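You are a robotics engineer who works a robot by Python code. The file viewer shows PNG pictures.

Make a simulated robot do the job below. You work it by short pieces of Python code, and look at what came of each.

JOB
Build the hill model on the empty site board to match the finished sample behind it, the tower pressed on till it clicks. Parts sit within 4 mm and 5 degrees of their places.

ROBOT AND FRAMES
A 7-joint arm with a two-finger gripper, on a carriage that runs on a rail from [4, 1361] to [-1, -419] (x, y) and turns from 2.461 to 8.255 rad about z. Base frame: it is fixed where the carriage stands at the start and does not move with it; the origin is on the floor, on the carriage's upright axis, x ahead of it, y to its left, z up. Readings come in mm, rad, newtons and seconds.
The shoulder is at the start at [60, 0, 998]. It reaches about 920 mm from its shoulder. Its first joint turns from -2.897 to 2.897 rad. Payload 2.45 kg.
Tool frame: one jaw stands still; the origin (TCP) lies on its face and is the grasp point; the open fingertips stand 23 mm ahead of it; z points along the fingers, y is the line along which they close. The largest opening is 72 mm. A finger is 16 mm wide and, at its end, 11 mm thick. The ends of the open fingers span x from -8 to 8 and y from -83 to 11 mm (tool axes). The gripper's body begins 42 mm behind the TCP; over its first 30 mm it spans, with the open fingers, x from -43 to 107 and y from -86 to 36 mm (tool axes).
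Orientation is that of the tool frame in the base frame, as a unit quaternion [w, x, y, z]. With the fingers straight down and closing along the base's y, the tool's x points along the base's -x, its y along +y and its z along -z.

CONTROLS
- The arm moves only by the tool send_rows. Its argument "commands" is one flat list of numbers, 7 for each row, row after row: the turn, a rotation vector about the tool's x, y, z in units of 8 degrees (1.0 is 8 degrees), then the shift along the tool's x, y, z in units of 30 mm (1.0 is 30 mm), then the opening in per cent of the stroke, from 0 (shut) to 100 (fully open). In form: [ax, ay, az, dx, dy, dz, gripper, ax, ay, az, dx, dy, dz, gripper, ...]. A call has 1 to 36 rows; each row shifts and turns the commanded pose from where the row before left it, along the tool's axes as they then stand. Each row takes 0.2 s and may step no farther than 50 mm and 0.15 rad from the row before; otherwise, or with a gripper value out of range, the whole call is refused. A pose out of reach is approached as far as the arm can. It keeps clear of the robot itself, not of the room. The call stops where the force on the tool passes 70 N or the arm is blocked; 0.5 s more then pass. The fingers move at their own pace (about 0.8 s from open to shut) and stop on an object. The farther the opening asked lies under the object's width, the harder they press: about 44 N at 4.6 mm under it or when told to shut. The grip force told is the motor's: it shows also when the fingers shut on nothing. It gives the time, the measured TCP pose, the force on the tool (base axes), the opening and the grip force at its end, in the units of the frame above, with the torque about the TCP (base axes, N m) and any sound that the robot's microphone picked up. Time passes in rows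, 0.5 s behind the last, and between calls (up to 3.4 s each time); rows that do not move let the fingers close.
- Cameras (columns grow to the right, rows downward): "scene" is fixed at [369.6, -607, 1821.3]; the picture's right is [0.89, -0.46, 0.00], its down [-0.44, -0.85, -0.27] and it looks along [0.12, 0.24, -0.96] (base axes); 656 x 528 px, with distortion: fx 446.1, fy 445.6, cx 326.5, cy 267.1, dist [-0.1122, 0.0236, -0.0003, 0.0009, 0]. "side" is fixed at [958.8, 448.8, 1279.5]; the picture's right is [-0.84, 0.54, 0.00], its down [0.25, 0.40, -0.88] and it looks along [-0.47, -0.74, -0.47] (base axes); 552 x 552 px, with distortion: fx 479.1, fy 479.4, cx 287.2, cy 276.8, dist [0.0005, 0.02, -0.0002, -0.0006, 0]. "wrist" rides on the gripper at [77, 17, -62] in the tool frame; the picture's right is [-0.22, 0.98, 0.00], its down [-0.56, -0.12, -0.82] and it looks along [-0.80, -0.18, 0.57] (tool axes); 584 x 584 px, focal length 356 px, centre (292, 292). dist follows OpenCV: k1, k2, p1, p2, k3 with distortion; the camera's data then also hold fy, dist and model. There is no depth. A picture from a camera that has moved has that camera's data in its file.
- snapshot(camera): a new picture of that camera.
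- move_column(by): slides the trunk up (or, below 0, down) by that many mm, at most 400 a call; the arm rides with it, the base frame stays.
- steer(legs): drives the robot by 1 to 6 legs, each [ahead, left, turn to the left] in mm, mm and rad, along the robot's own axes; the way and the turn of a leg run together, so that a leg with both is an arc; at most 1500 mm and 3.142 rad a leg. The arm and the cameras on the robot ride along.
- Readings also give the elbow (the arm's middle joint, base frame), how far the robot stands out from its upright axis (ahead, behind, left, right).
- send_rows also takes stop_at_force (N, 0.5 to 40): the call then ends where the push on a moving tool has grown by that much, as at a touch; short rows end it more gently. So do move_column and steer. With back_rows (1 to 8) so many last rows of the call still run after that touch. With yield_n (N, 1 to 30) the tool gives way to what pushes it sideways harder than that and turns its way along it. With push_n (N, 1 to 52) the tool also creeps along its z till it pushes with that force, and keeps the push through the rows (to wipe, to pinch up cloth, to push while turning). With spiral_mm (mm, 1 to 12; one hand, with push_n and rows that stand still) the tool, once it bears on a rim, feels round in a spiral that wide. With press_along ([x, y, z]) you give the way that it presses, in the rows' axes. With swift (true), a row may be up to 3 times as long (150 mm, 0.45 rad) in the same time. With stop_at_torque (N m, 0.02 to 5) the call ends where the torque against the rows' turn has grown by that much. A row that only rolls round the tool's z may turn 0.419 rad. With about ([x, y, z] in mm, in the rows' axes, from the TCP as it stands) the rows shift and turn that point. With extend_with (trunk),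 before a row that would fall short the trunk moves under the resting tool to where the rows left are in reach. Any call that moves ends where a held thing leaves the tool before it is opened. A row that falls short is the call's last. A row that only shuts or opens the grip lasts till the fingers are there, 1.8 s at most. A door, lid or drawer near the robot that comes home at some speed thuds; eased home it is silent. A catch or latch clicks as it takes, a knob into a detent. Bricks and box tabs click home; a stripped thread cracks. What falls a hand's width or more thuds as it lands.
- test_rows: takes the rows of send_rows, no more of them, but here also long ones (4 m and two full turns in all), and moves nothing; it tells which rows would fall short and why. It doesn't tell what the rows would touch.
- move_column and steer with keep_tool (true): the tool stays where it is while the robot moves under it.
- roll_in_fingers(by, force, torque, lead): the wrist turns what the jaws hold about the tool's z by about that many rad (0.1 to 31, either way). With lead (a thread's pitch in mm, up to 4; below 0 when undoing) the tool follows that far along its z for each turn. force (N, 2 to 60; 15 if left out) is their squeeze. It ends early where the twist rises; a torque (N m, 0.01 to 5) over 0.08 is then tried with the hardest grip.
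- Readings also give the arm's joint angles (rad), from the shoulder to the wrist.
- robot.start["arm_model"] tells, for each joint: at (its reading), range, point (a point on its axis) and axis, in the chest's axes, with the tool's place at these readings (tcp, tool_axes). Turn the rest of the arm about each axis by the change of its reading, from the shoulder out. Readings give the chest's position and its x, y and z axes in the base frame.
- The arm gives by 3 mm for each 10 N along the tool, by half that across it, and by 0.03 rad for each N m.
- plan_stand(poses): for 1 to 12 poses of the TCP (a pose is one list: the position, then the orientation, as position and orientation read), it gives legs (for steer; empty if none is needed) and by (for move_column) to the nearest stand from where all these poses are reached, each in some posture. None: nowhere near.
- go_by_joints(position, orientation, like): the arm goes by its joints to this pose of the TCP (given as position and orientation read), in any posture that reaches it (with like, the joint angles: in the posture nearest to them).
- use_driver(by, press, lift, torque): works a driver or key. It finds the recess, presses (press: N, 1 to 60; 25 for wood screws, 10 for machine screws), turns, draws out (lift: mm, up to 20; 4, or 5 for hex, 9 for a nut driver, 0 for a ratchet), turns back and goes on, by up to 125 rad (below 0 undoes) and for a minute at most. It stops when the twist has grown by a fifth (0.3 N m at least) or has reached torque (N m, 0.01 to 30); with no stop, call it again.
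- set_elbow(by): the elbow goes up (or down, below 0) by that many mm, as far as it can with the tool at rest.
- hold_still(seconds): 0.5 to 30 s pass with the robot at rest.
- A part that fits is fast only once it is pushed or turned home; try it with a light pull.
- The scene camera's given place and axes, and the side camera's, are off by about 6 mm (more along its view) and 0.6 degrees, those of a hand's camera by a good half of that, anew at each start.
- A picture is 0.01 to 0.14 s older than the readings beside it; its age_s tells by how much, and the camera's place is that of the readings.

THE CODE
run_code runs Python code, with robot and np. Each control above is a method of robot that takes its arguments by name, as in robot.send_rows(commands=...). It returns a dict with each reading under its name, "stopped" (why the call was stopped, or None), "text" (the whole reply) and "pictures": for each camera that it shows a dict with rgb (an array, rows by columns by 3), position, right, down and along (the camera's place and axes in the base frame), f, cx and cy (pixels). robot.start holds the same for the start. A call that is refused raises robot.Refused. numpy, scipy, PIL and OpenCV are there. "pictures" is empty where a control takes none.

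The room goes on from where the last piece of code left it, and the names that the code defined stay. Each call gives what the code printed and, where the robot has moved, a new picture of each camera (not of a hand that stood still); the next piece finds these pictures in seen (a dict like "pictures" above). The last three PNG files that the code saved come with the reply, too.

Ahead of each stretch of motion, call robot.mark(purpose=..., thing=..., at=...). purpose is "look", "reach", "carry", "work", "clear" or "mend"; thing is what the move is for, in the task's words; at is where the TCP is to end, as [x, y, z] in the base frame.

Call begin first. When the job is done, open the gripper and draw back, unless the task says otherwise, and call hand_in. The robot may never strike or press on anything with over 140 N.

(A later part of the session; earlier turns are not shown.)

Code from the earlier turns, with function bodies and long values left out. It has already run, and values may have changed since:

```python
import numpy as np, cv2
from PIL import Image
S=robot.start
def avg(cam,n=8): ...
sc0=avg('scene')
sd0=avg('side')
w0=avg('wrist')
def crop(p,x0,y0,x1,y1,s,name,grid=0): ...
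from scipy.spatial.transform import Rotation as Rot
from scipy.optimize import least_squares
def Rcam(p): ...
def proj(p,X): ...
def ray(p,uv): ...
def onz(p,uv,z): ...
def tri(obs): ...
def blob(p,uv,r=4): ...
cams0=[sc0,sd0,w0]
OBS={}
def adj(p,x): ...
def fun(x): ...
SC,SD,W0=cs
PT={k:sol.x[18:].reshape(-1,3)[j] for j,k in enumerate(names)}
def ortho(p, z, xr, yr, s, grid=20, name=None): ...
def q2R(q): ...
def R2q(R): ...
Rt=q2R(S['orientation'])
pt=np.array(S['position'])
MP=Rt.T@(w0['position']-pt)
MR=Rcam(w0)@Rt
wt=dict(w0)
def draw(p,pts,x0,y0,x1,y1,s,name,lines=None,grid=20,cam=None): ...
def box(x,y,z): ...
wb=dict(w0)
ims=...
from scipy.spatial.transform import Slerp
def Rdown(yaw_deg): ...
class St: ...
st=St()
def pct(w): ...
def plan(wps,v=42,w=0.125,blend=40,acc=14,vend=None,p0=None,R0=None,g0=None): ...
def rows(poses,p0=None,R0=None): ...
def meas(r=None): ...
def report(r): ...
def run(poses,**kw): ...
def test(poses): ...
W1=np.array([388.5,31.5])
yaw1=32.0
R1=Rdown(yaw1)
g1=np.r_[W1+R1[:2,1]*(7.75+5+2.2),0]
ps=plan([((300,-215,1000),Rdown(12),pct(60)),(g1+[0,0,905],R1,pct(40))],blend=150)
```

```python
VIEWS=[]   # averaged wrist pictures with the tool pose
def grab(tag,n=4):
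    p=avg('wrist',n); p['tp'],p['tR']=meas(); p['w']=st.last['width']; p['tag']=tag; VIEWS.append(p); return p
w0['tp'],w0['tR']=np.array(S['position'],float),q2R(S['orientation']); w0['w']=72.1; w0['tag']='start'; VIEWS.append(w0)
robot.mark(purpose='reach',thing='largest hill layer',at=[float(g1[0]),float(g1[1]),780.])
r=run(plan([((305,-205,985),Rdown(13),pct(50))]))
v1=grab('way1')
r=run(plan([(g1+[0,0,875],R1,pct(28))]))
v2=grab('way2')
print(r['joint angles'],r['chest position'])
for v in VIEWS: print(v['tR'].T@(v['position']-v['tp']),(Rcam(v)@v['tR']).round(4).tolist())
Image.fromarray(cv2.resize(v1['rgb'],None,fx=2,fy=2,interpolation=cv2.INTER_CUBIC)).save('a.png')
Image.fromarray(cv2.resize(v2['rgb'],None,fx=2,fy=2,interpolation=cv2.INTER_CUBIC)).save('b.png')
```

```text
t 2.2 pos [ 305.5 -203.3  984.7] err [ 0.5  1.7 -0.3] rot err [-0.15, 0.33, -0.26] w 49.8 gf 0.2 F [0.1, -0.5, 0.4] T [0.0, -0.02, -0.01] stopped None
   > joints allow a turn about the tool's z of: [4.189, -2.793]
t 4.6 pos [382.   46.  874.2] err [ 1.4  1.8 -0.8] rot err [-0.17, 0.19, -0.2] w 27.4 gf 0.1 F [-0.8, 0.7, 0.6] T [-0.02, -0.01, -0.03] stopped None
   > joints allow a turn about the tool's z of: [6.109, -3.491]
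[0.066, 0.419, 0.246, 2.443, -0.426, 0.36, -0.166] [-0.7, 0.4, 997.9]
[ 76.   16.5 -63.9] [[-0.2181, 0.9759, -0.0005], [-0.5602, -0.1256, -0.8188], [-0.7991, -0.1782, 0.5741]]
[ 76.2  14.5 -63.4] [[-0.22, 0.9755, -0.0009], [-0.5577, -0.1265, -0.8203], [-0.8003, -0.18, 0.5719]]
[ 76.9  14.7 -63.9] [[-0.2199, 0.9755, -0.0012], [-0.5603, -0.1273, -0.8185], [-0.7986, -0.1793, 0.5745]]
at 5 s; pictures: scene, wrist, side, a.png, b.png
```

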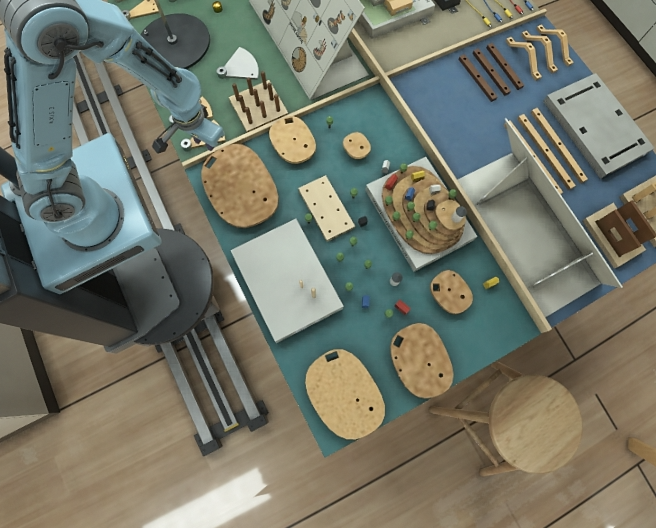

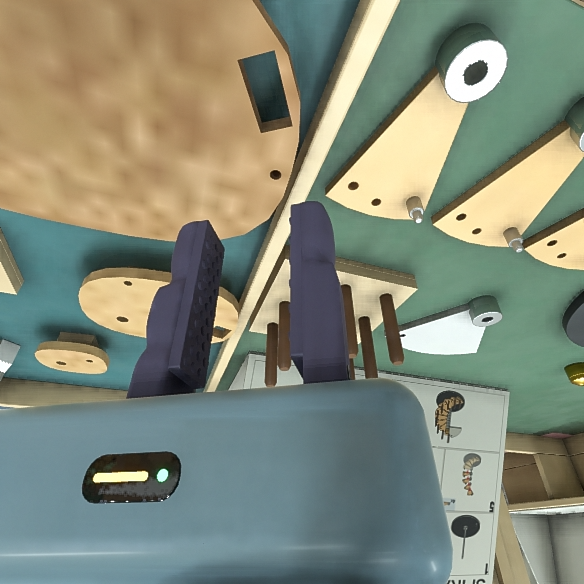

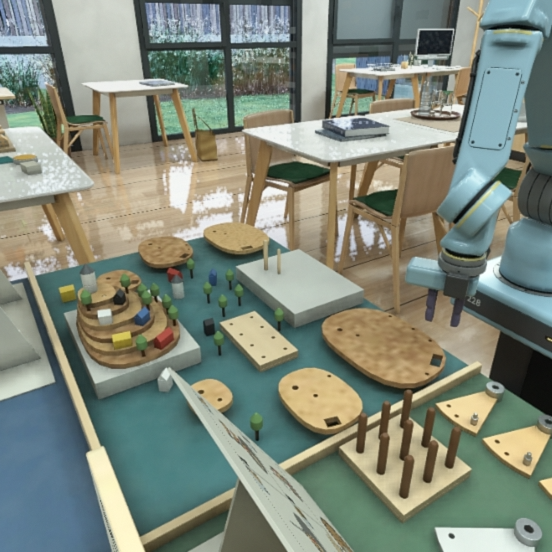

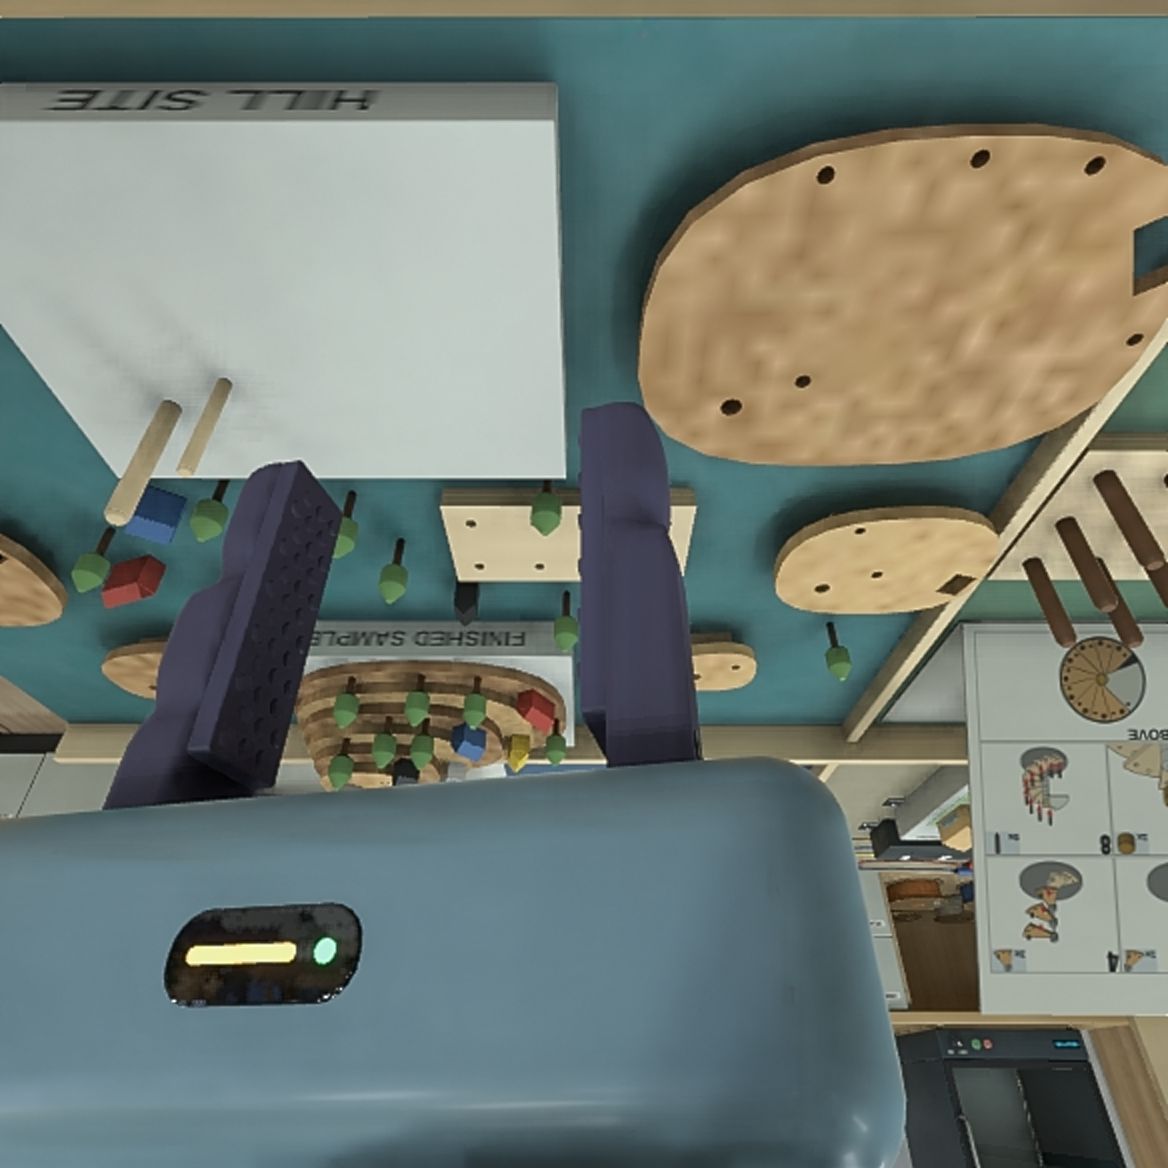

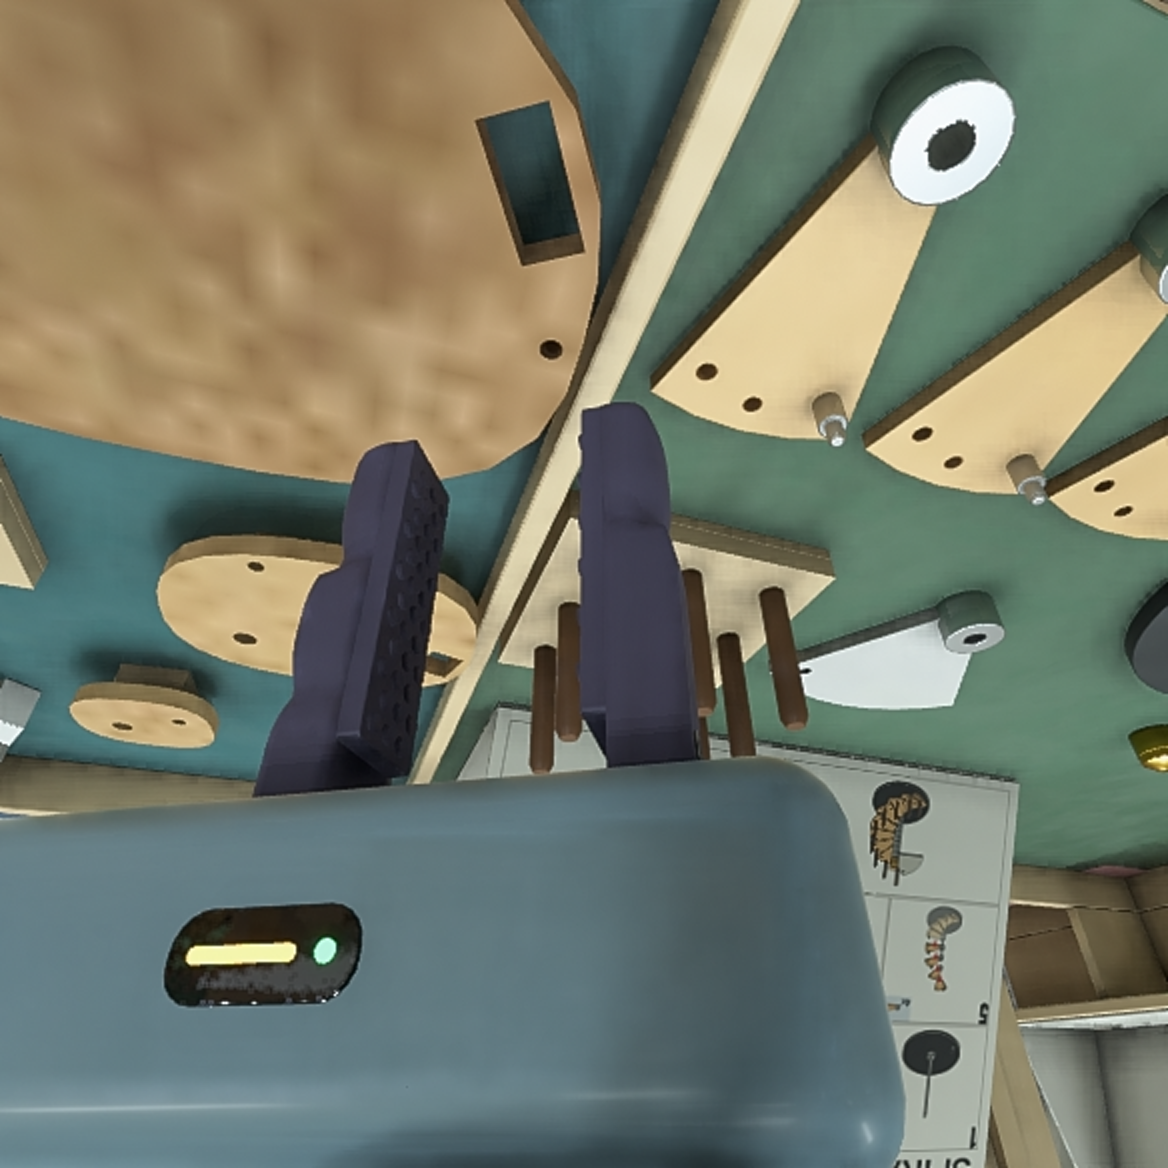

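```python
r=robot.snapshot(camera='wrist'); print(r['text']); p=r['pictures']['wrist']
print({k:np.array(v).tolist() for k,v in p.items() if k!='rgb'})
print({k:np.array(v).tolist() for k,v in st.last['pictures']['wrist'].items() if k!='rgb'})
print({k:np.array(v).tolist() for k,v in seen['wrist'].items() if k!='rgb'})
print(st.last['text'])
print(v2['position'])
```

```text
taken
{'position': [309.1, 18.2, 938.4], 'right': [-0.3271, 0.945, -0.0006], 'down': [0.5459, 0.1895, 0.8161], 'along': [0.7713, 0.2666, -0.5779], 'f': 356.4, 'cx': 292.0, 'cy': 292.0, 'age_s': 0.046}
Traceback (most recent call last):
  File "code11", line 4, in <module>
    print({k:np.array(v).tolist() for k,v in st.last['pictures']['wrist'].items() if k!='rgb'})
                                             ~~~~~~~~~~~~~~~~~~~^^^^^^^^^
KeyError: 'wrist'
at 5 s; pictures: none, as the robot has not moved
```

```python
print({k:np.array(v).tolist() for k,v in seen['wrist'].items() if k!='rgb'})
print(st.last['text']); print(r.keys())
print(v2['position'],v1['position'])
pts=np.array(list(PT.values()))
draw(v1,pts,0,30,584,400,2.5,'a.png')
draw(v2,pts,0,30,330,400,3,'b.png')
```

```text
{'position': [309.1, 18.2, 938.4], 'right': [-0.3271, 0.945, -0.0006], 'down': [0.5459, 0.1895, 0.8161], 'along': [0.7713, 0.2666, -0.5779], 'f': 356.4, 'cx': 292.0, 'cy': 292.0, 'age_s': 0.046}
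time_s: 4.6
position: [382.0, 46.0, 874.2]
orientation: [-0.002, -0.274, 0.962, -0.001]
contact_force: [-0.8, 0.7, 0.6]
torque: [-0.02, -0.01, -0.03]
width: 27.4
grasp_force: 0.1
joint angles: [0.066, 0.419, 0.246, 2.443, -0.426, 0.36, -0.166]
elbow: [259.7, -3.3, 1354.3]
joints allow a turn about the tool's z of: [6.109, -3.491]
trunk travel left (down, up): [-481.0, 109.0]
robot x, y, heading: [-0.7, 2.6, -0.001]
stands out: [442.0, 228.0, 1571.0, 630.0]
chest position: [-0.7, 0.4, 997.9]
chest axes: [[1.0, 0.0, 0.0], [0.0, 1.0, -0.0001], [0.0, 0.0001, 1.0]]
dict_keys(['stopped', 'text', 'taken', 'pictures'])
[309.1  18.2 938.4] [ 228.3 -205.8 1048.6]
at 5 s; pictures: a.png, b.png
```

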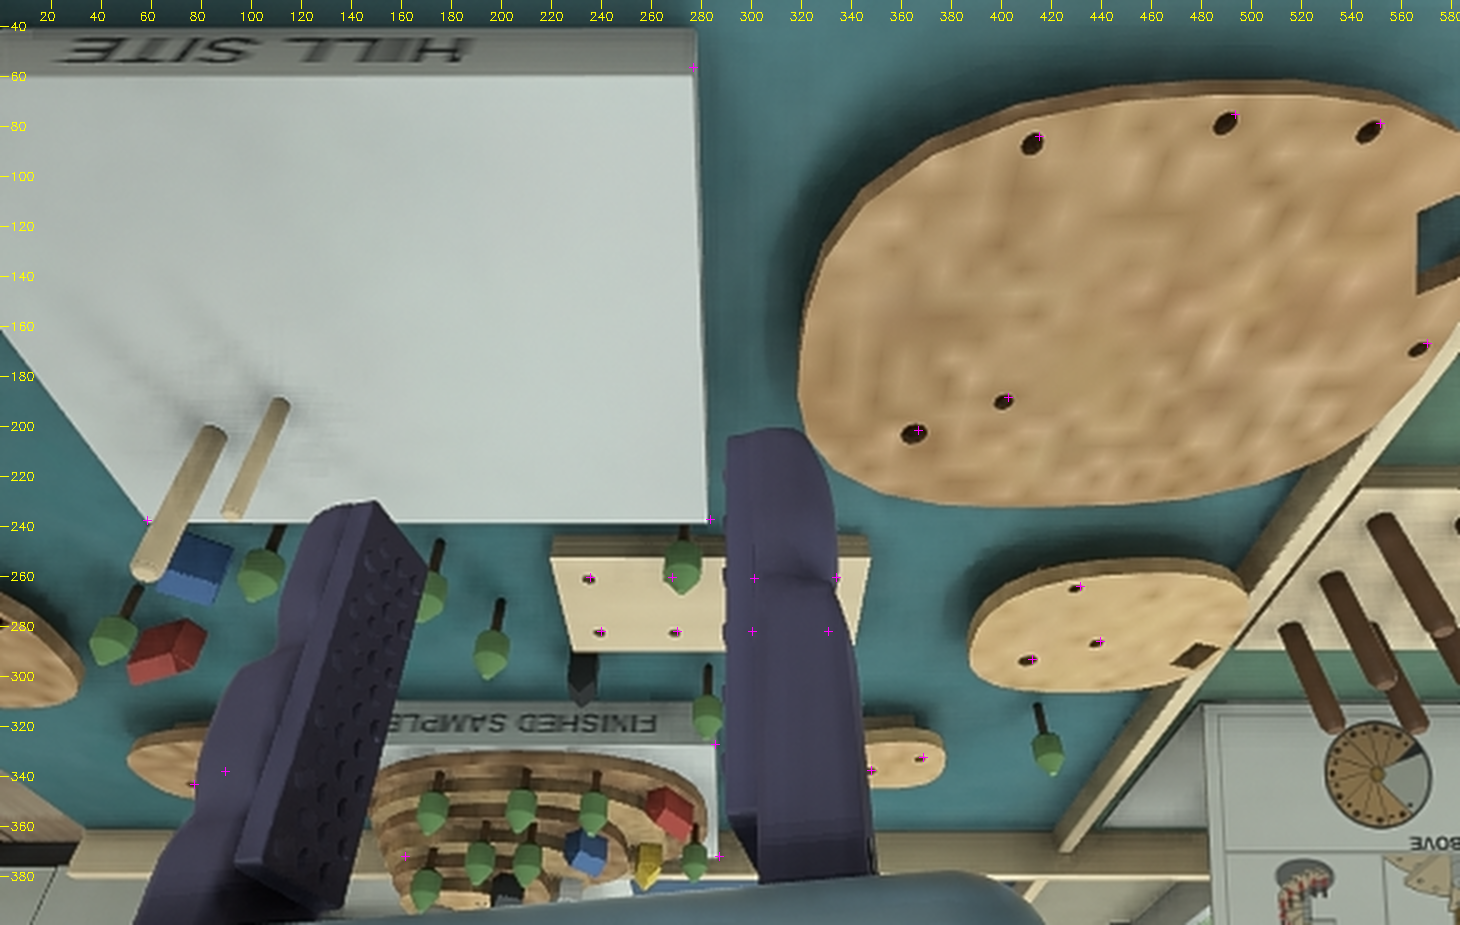

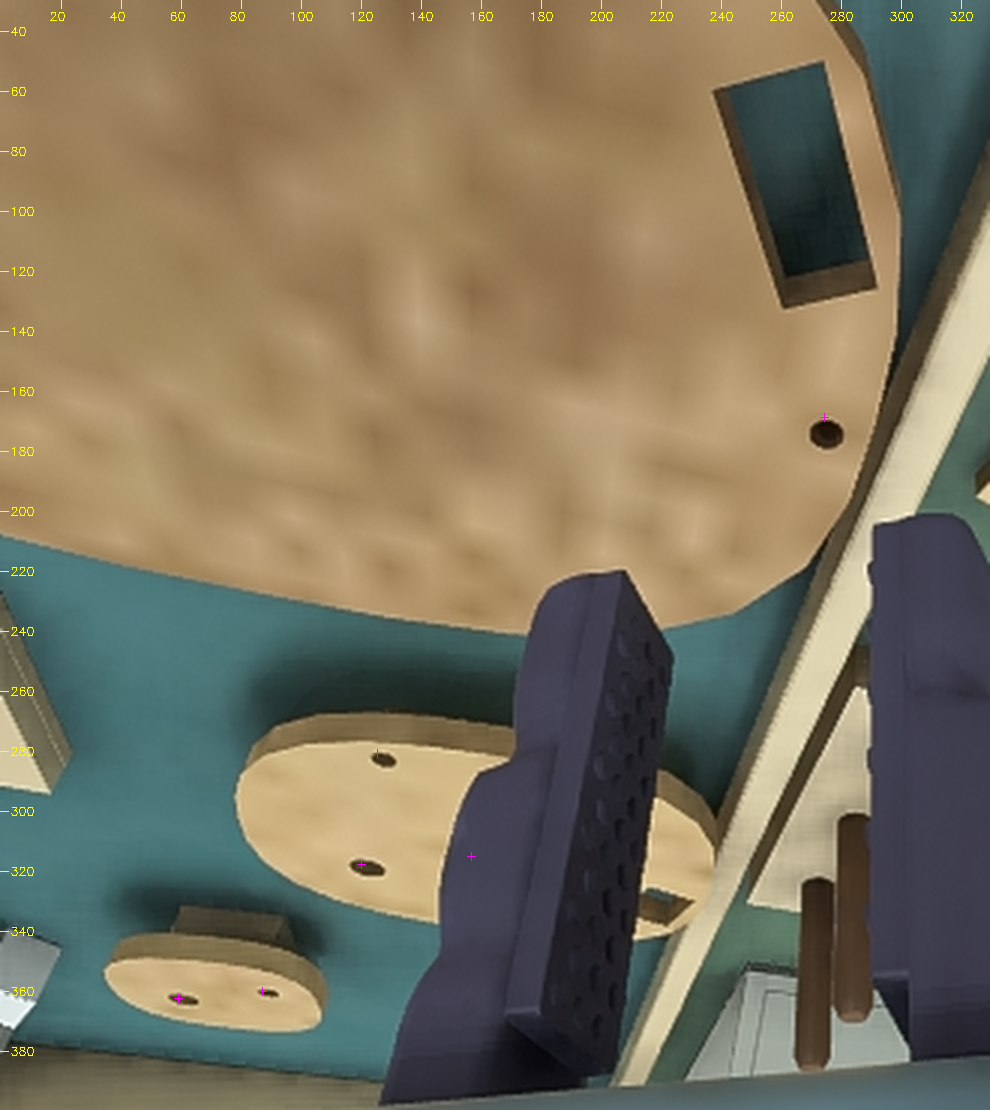

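```python
from scipy import ndimage as ndi
def hole(p,uv,r=9):
    g=p.get('f32',p['rgb'].astype(float))[...,0]
    x0,y0=int(round(uv[0])),int(round(uv[1]))
    if min(x0,y0)<r or x0+r>=g.shape[1] or y0+r>=g.shape[0]: return None
    w=cv2.resize(g[y0-r:y0+r+1,x0-r:x0+r+1].astype(np.float32),None,fx=4,fy=4,interpolation=cv2.INTER_LINEAR)
    c=(2*r+1)*2; k=max(6,int(r*2)); mn=w[c-k:c+k,c-k:c+k].min(); bg=np.percentile(w,70)
    lab,n=ndi.label(w<mn+0.6*(bg-mn))
    best=None
    for i in range(1,n+1):
        m=lab==i
        if m[0].any() or m[-1].any() or m[:,0].any() or m[:,-1].any() or m.sum()<12: continue
        yy,xx=np.nonzero(m); q=np.array([xx.mean(),yy.mean()]); d=np.linalg.norm(q-c)
        if best is None or d<best[0]: best=(d,q,m.sum()/16)
    if best is None: return None
    return (best[1]+.5)/4-.5+[x0-r,y0-r]
def edge_pts(p,U,N,sr=3,sign=0):
    im=p.get('f32',p['rgb'].astype(np.float32)).astype(np.float32)
    t=np.arange(-sr-1,sr+1.01,0.25); T=np.c_[-N[:,1],N[:,0]]; prof=0
    for o in (-.7,0,.7):
        Q=U[:,None,:]+t[None,:,None]*N[:,None,:]+o*T[:,None,:]
        prof=prof+cv2.remap(im,Q[...,0].astype(np.float32),Q[...,1].astype(np.float32),cv2.INTER_LINEAR)/3
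    d=ndi.gaussian_filter1d(prof,2.0,axis=1,order=1)*4
    g=np.linalg.norm(d,axis=2) if sign==0 else np.clip(sign*d.sum(2)/1.73,0,None)
    gg=g.copy(); gg[:,:4]=0; gg[:,-4:]=0; k=np.clip(gg.argmax(1),1,len(t)-2); i=np.arange(len(U))
    a,b,c=g[i,k-1],g[i,k],g[i,k+1]; off=np.clip(0.5*(a-c)/np.minimum(a-2*b+c,-1e-6),-1,1)
    return U+(t[k]+off*.25)[:,None]*N,b
def fitline(p,a,b,sr=2,m=0.12,sign=0):
    a=np.array(a,float); b=np.array(b,float)
    for it in range(2):
        L=np.linalg.norm(b-a); T=(b-a)/L; N=np.array([-T[1],T[0]])
        s=np.linspace(m,1-m,max(5,int(L*.7))); U=a+s[:,None]*(b-a)
        E,w=edge_pts(p,U,np.tile(N,(len(s),1)),sr,sign); o=(E-U)@N
        c=least_squares(lambda c:c[0]+c[1]*s-o,[np.median(o),0],loss='cauchy',f_scale=.3).x
        a,b=a+c[0]*N,b+(c[0]+c[1])*N; sr=min(sr,1.5)
    return a,b
def isect(l1,l2):
    h=lambda l:np.cross(np.r_[l[0],1],np.r_[l[1],1]); x=np.cross(h(l1),h(l2)); return x[:2]/x[2]
def quad(p,c,sr=2):
    Ls=[fitline(p,c[i],c[(i+1)%4],sr) for i in range(4)]
    return np.array([isect(Ls[i-1],Ls[i]) for i in range(4)])
# observations: view index 0 scene, 1 side, 2+ wrist views
def addobs(vi,d,fn=None):
    p=VIEWS[vi-2] if vi>1 else cams0[vi]
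    for k,uv in d.items():
        q=hole(p,uv,fn) if fn else np.array(uv,float)
        if q is None: print('miss',k); continue
        OBS.setdefault(k,{})[vi]=q
        if fn and np.linalg.norm(q-uv)>1.5: print('far',k,q-uv)
addobs(3,{'P1a':(365.2,203),'P1b':(401,190.2),'P1t4':(412.4,87),'P1t3':(489.7,78.8),'P1t2':(547,82)},9)
addobs(3,{'P1t1':(566.8,169),'P4a':(410.4,293.7),'P4b':(437.8,286.8),'P4t1':(429.5,265),'r4':(235,261.3),'r8':(239.4,282.6),'r7':(269.4,282.6),'P6b':(367.2,333)},6)
addobs(4,{'P1t1':(275.2,174.3),'P4a':(122,318.7),'P4t1':(127.5,282.8),'P6a':(60.7,362.7),'P6b':(89,360.5)},9)
addobs(4,{'n1':(353,185.3),'n2':(375.7,201.7),'n3':(461,216.5),'n4':(476.2,231),'n5':(551.7,242.7),'n6':(560.7,255)},8)
addobs(0,{'n1':(217.9,137.3),'n2':(217.3,130.4),'n3':(205.6,113.7),'n4':(205.4,107),'n5':(193.9,91.2),'n6':(193.9,84.6)},3)
addobs(1,{'n1':(448.3,405.3),'n2':(456.2,415.4)},5)
l1=fitline(v1,(5,60),(270,59.5)); l2=fitline(v1,(276.8,65),(282.5,232)); l3=fitline(v1,(180,238.3),(280,238.3)); l4=fitline(v1,(3,166),(55,234))
addobs(3,{'Bfl':isect(l1,l2),'Bbl':isect(l2,l3),'Bbr':isect(l3,l4)})
c=quad(w0,[(261.6,163.8),(493.8,116.6),(465.4,236),(293,260)])
print(c); addobs(2,{'Bfl':c[1],'Bbl':c[2]})
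c=quad(sc0,[(230.1,250),(295.6,217.9),(343.2,306),(275.8,342.2)]); print(c); addobs(0,dict(zip(['Bfl','Bbl','Bbr','Bfr'],c)))
def BA(verbose=True):
    global PT,SC,SD,VC,MOUNT
    names=[k for k in OBS if len(OBS[k])>1]; raw=[sc0,sd0]+VIEWS[:max(max(o) for o in OBS.values())-1]; nv=len(raw)
    X0=np.array([PT[k] if k in PT else tri([(raw[i],uv) for i,uv in OBS[k].items()])[0] for k in names])
    gs=[[j for j,k in enumerate(names) if k[0] in s] for s in ('r','P','BS','n')]
    per=[[(j,OBS[k][i]) for j,k in enumerate(names) if i in OBS[k]] for i in range(nv)]
    def cams(x):
        out=[adj(raw[i],x[6*i:6*i+6]) for i in range(2)]; m=x[6*nv:6*nv+6]
        for i in range(2,nv):
            R=raw[i]['tR']; out.append(adj(raw[i],x[6*i:6*i+6]+np.r_[R@m[:3],R@m[3:]]))
        return out
    def fun(x):
        cs=cams(x); X=x[6*nv+6:].reshape(-1,3); r=[]
        for i in range(nv):
            if per[i]: r.append(((proj(cs[i],X[[j for j,_ in per[i]]])-[u for _,u in per[i]])/(0.2 if i<2 else .25)).ravel())
            a,b=(9,.01) if i<2 else (.6,.002); r+=[x[6*i:6*i+3]/a,x[6*i+3:6*i+6]/b]
        r+=[x[6*nv:6*nv+3]/3,x[6*nv+3:6*nv+6]/.005]
        for g in gs: r.append((X[g,2]-X[g,2].mean())/.2)
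        return np.concatenate(r)
    sol=least_squares(fun,np.r_[np.zeros(6*nv+6),X0.ravel()],loss='soft_l1',x_scale='jac'); x=sol.x
    cs=cams(x); SC,SD=cs[:2]; VC=cs[2:]; MOUNT=x[6*nv:6*nv+6]
    PT={k:x[6*nv+6:].reshape(-1,3)[j] for j,k in enumerate(names)}
    for i in range(nv+1): print(i,x[6*i:6*i+3],np.degrees(x[6*i+3:6*i+6]).round(2).tolist())
    if verbose:
        for k in names: print(k,PT[k],{i:np.round(proj(cs[i],PT[k])[0]-uv,1).tolist() for i,uv in OBS[k].items()})
BA()
```

```text
[[261.2 163.5]
 [494.5 116.4]
 [465.3 236.5]
 [294.5 261.3]]
[[229.7 249.8]
 [295.6 217.9]
 [343.2 305.8]
 [274.6 341.5]]
0 [ 14.3  -3.5 -11.4] [-0.62, -0.4, -0.29]
1 [ 4.6  3.7 -2.2] [-0.32, 0.19, -0.27]
2 [-0.1 -0.2  0.1] [0.01, -0.04, -0.05]
3 [0.2 0.5 0.1] [0.01, 0.03, 0.05]
4 [-0.2 -0.2 -0.1] [-0.03, -0.01, -0.01]
5 [ 1.7  2.6 -1.1] [-0.01, 0.02, 0.05]
r1 [ 579.8 -150.7  751.4] {0: [0.1, -0.0], 1: [-0.0, -0.1], 2: [0.0, -0.0]}
r2 [ 579.9 -192.9  751.5] {0: [-0.1, 0.0], 1: [0.0, 0.0], 2: [-0.0, 0.1]}
r3 [ 579.7 -235.1  751.5] {0: [0.1, 0.1], 1: [0.1, 0.0], 2: [0.0, 0.1]}
r4 [ 579.7 -277.2  751.5] {0: [0.0, 0.0], 1: [0.0, 0.1], 2: [0.0, 0.0], 3: [-0.0, 0.0]}
r5 [ 626.  -150.6  751.5] {0: [-0.0, 0.3], 1: [-0.1, 0.1], 2: [0.1, -0.0]}
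r6 [ 625.7 -192.8  751.5] {0: [0.0, -0.0], 1: [0.1, 0.0], 2: [-0.1, 0.1]}
r7 [ 625.9 -235.   751.4] {0: [0.0, -0.1], 1: [0.0, -0.1], 2: [-0.0, 0.1], 3: [0.0, -0.1]}
r8 [ 625.9 -277.2  751.5] {0: [-0.0, -0.1], 1: [-0.1, -0.0], 2: [0.1, -0.1], 3: [-0.1, -0.0]}
P1a [ 471.  -128.8  765.5] {0: [-0.2, -0.0], 1: [-0.0, -0.0], 2: [0.0, 0.1], 3: [-0.0, 0.0]}
P1b [454.6 -96.3 765.5] {0: [0.0, -0.0], 1: [-0.0, 0.0], 2: [-0.0, -0.0], 3: [0.0, -0.0]}
P1t1 [430.5  51.6 765.5] {0: [-0.1, -0.1], 1: [0.1, 0.0], 3: [-0.1, 0.0], 4: [-0.0, -0.0]}
P1t2 [354.2 -11.3 765.5] {0: [-0.1, 0.0], 1: [-0.1, 0.1], 3: [0.0, 0.0]}
P1t3 [351.8 -55.6 765.4] {0: [0.1, 0.0], 1: [-0.0, -0.1], 3: [0.1, 0.0]}
P1t4 [ 357.8 -111.7  765.5] {0: [0.0, 0.1], 1: [-0.1, -0.0], 3: [0.1, 0.0]}
P2a [ 462.  -701.4  765.5] {0: [-0.0, 0.1], 1: [0.0, -0.1], 2: [0.1, 0.1]}
P2b [ 444.2 -669.8  765.5] {0: [0.0, 0.1], 1: [0.1, 0.2], 2: [0.1, 0.0]}
P3a [ 641.4 -711.9  765.5] {0: [0.0, 0.0], 1: [0.0, 0.0], 2: [0.0, -0.1]}
P3b [ 629.5 -677.8  765.5] {0: [-0.1, -0.1], 1: [-0.1, 0.0], 2: [-0.1, -0.1]}
P3t1 [ 569.3 -627.8  765.5] {0: [0.1, -0.2], 1: [0.1, -0.0], 2: [-0.1, 0.0]}
P3t2 [ 563.4 -657.5  765.5] {0: [-0.2, -0.1], 1: [-0.2, -0.0], 2: [-0.1, 0.0]}
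P4a [632.4 -38.5 765.5] {0: [-0.1, -0.0], 1: [0.1, -0.0], 2: [-0.1, 0.0], 3: [0.0, 0.1], 4: [0.0, 0.0]}
P4b [615.8  -6.  765.5] {0: [0.0, 0.0], 1: [0.1, 0.1], 3: [-0.1, -0.0]}
P4t1 [569.7 -31.8 765.5] {0: [0.0, 0.0], 1: [-0.0, -0.1], 3: [0.0, 0.1], 4: [0.1, -0.1]}
P5a [ 784.3 -577.3  765.5] {0: [-0.0, 0.1], 1: [0.0, 0.0], 2: [0.1, 0.1]}
P5b [ 764.8 -547.   765.5] {0: [0.0, 0.0], 2: [0.1, -0.1]}
P6a [ 762.7 -110.6  765.5] {0: [0.1, 0.0], 1: [-0.0, -0.1], 2: [0.0, -0.1], 4: [0.1, -0.0]}
P6b [745.3 -78.7 765.5] {0: [-0.0, -0.1], 1: [-0.0, 0.1], 2: [-0.1, 0.0], 3: [0.2, -0.2], 4: [-0.2, 0.0]}
Bfl [ 336.8 -214.4  771.1] {0: [0.1, 0.0], 1: [0.7, -0.0], 2: [-0.1, 0.1], 3: [0.0, -0.0]}
Bbl [ 517.2 -214.   771.2] {0: [-0.1, -0.0], 1: [-0.4, 0.2], 2: [0.2, -0.2], 3: [-0.1, -0.0]}
Bbr [ 517.5 -464.7  771. ] {0: [-0.1, 0.1], 1: [0.0, -0.3], 3: [0.1, 0.1]}
Bfr [ 337.5 -464.9  771.2] {0: [0.1, -0.4], 1: [-0.0, 0.0], 2: [-0.1, -0.2]}
Sfl [ 718.5 -214.7  771. ] {0: [0.2, 0.0], 1: [0.1, -0.1], 2: [0.1, 0.1]}
Sbl [ 897.6 -214.3  771.1] {0: [-0.6, 0.1], 1: [-0.1, 0.0]}
Sbr [ 898.5 -464.3  771.1] {0: [0.3, -0.1], 1: [0.2, 0.0]}
n1 [437.7 107.5 743.3] {4: [-0.0, 0.0], 0: [-0.1, 0.0], 1: [-0.0, 0.0]}
n2 [445.  129.  743.3] {4: [-0.0, -0.0], 0: [0.0, -0.0], 1: [0.0, -0.0]}
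n3 [436.9 194.8 743.3] {4: [0.0, 0.0], 0: [-0.0, 0.0]}
n4 [444.8 216.  743.3] {4: [-0.0, -0.0], 0: [0.0, -0.0]}
n5 [435.8 282.  743.4] {4: [0.0, -0.1], 0: [0.1, -0.1]}
n6 [444.7 303.2 743.3] {4: [0.0, 0.1], 0: [-0.0, 0.1]}
at 5 s; pictures: none, as the robot has not moved
```

```python
ims=[]
for v,c in ((w0,(105,255)),(v1,(160,245)),(v2,(210,235)),(v2,(310,225))):
    wb=dict(v); wb['rgb']=(255*(v['f32']/255)**0.6).astype(np.uint8)
    crop(wb,c[0]-35,c[1]-30,c[0]+35,c[1]+30,10,'a.png',10); ims.append(np.array(Image.open('a.png')))
Image.fromarray(np.vstack([np.hstack(ims[:2]),np.hstack(ims[2:])])).save('a.png')
for v,vc in zip(VIEWS,VC): print(v['tR'].T@(vc['position']-v['tp']),(Rcam(vc)@v['tR']).round(4).tolist())
c=quad(v2,[(237,60),(274,50),(292,125.5),(260.5,132.7)]); Wc=onz(VC[2],c,765.5); print(Wc, Wc.mean(0))
print([np.linalg.norm(Wc[i]-Wc[i-1]).round(2) for i in range(4)],[np.degrees(np.arctan2(*(Wc[i]-Wc[i-1])[1::-1])).round(2) for i in range(4)])
ortho(VC[2],765.5,(360,440),(0,70),12,10,'b.png')
```

```text
[ 77.8  18.9 -65.1] [[-0.2198, 0.9755, -0.0009], [-0.5598, -0.1269, -0.8188], [-0.7989, -0.1794, 0.574]]
[ 77.7  17.5 -64.7] [[-0.2201, 0.9755, -0.0012], [-0.5585, -0.127, -0.8197], [-0.7998, -0.1797, 0.5727]]
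[ 78.9  17.2 -64.9] [[-0.2209, 0.9753, -0.0007], [-0.5606, -0.1276, -0.8182], [-0.798, -0.1804, 0.575]]
[[379.   18.6 765.5]
 [370.   32.9 765.5]
 [399.7  51.4 765.5]
 [408.7  37.1 765.5]] [389.3  35.  765.5]
[np.float64(34.97), np.float64(16.93), np.float64(34.95), np.float64(16.88)] [np.float64(-147.98), np.float64(122.11), np.float64(31.93), np.float64(-57.83)]
at 5 s; pictures: a.png, b.png
```

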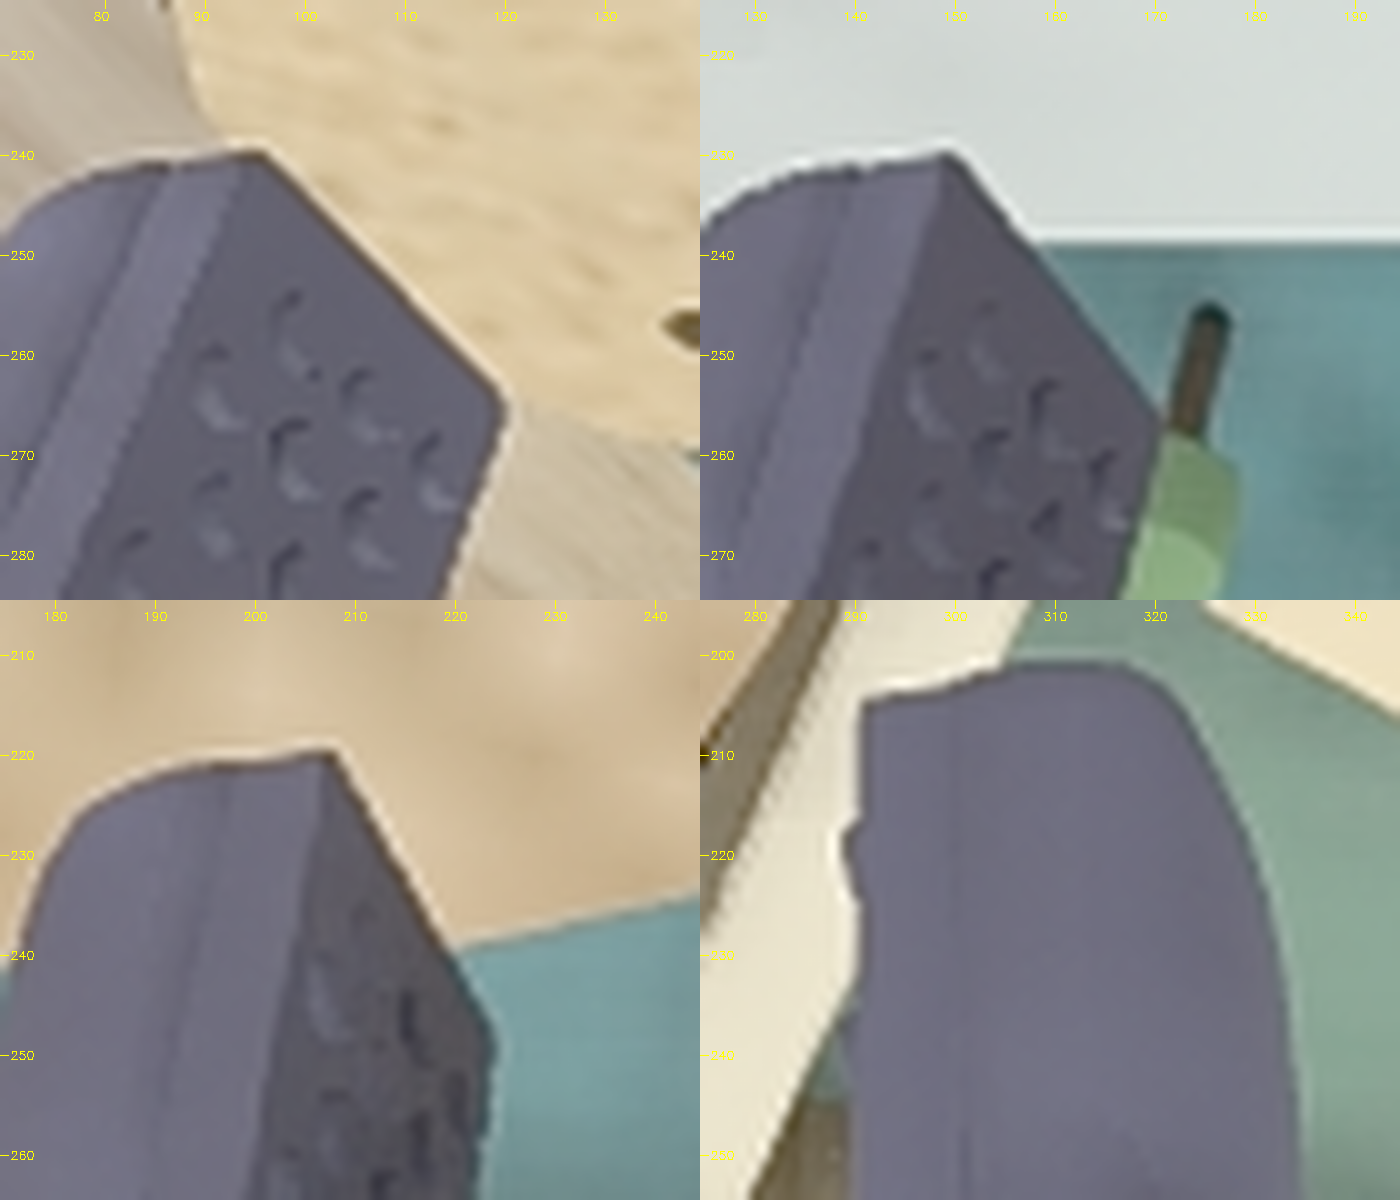

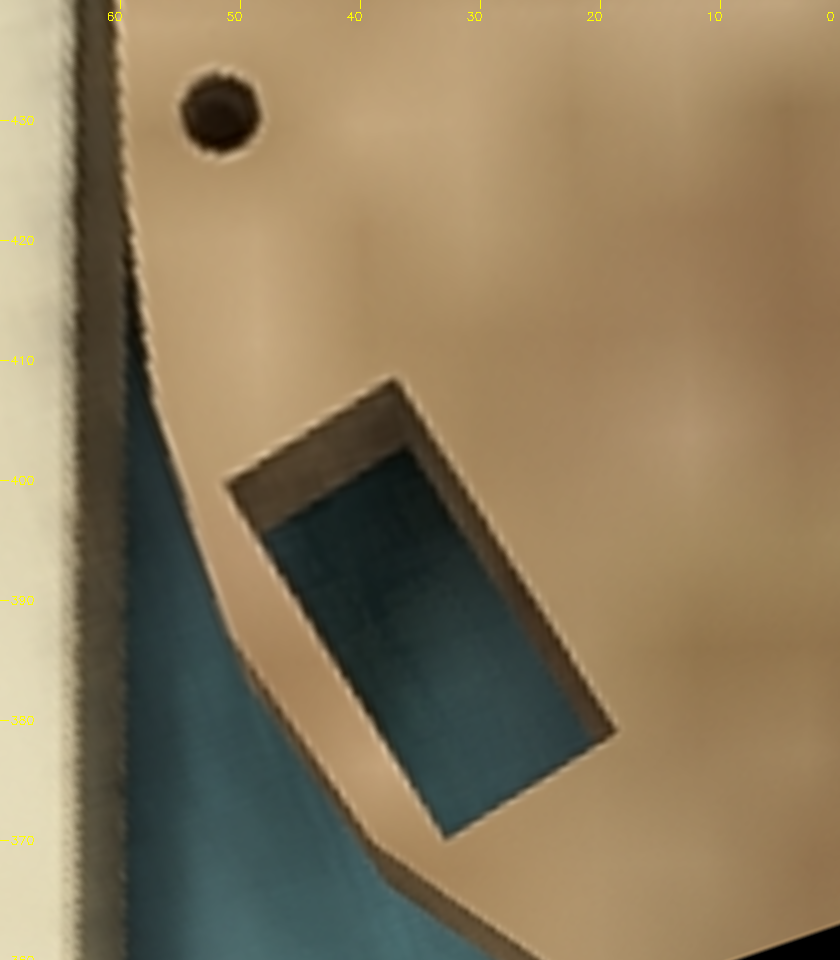

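```python
MR=Rot.from_matrix(np.array([Rcam(vc)@v['tR'] for v,vc in zip(VIEWS,VC)])).mean().as_matrix()
MP=np.mean([v['tR'].T@(vc['position']-v['tp']) for v,vc in zip(VIEWS,VC)],0); print(MP)
def toolcam(MP,MR,dy=0):
    return dict(position=np.array(MP)+[0,dy,0],right=MR[0],down=MR[1],along=MR[2],f=356.4,cx=292.,cy=292.)
FL={}
for v,A,B,Cn,Cf in ((w0,(95.7,239.5),(120.6,265),(79,278),(113,284)),(v1,(149.7,229.3),(171,257),(137.5,273),(166.5,274)),(v2,(207.9,219.3),(224,248),(199.5,263),(222.3,264))):
    tip=fitline(v,A,B,1.5,0.15)
    far=fitline(v,B,np.array(B)+(np.array(Cf)-B)*1.6,1.5,0.15)
    d=np.array([-0.985,0.17]); top=fitline(v,A,np.array(A)+d*9,1.5,0.25)
    FL[v['w']]=(isect(tip,top),isect(tip,far)); print(v['w'],FL[v['w']])
for j in (0,1):
    X,res=tri([(toolcam(MP,MR,w),FL[w][j]) for w in FL]); print(X,res)
top=fitline(v2,(290.7,204.7),(299,203.2),1.5,.15); side=fitline(v2,(290.6,205),(290.5,216),1.5,.15); fx=isect(top,side); print(fx)
print(proj(toolcam(MP,MR),X))
```

```text
[ 78.1  17.9 -64.9]
72.1 (array([ 95.6, 239. ]), array([120.8, 264.8]))
49.8 (array([150.3, 229.7]), array([171.3, 256.5]))
27.4 (array([207.7, 219. ]), array([224.4, 248.2]))
[-0.6 -2.6 27.4] [[0.1, -0.0], [-0.3, -0.3], [0.2, 0.3]]
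[-15.9  -2.4  27.4] [[0.1, -0.2], [-0.2, 0.2], [0.1, 0.0]]
[290.3 204.3]
[[294.3 237.1]]
at 5 s; pictures: none, as the robot has not moved
```

```python
def fixed(cam,n=6):
    p=avg(cam,n); c=SC if cam=='scene' else SD
    for k in ('position','right','down','along'): p[k]=c[k]
    return p
sd2=fixed('side'); sc2=fixed('scene')
def toolpose_from_cam(vc,MP,MR):
    R=Rcam(vc).T@MR; return vc['position']-R@MP,R
tp,tR=toolpose_from_cam(VC[2],MP,MR); print(tp)
tw=lambda L:[(np.array(l)@tR.T+tp) for l in L]
w=27.4
LA=tw(box((-15.9,-.6),(-1,10),(27.4,5))+box((-15.9,-.6),(-w-2.5,-w-13),(27.4,5)))
LB=tw(box((-8,8),(0,11),(23,0))+box((-8,8),(-w,-w-11),(23,0)))
draw(sd2,[],410,280,480,335,16,'a.png',LA,10)
draw(sd2,[],410,280,480,335,16,'b.png',LB,10)
crop(sd2,410,280,480,335,16,'c.png',10)
```

```text
[381.6  44.9 874.1]
at 5 s; pictures: a.png, b.png, c.png
```

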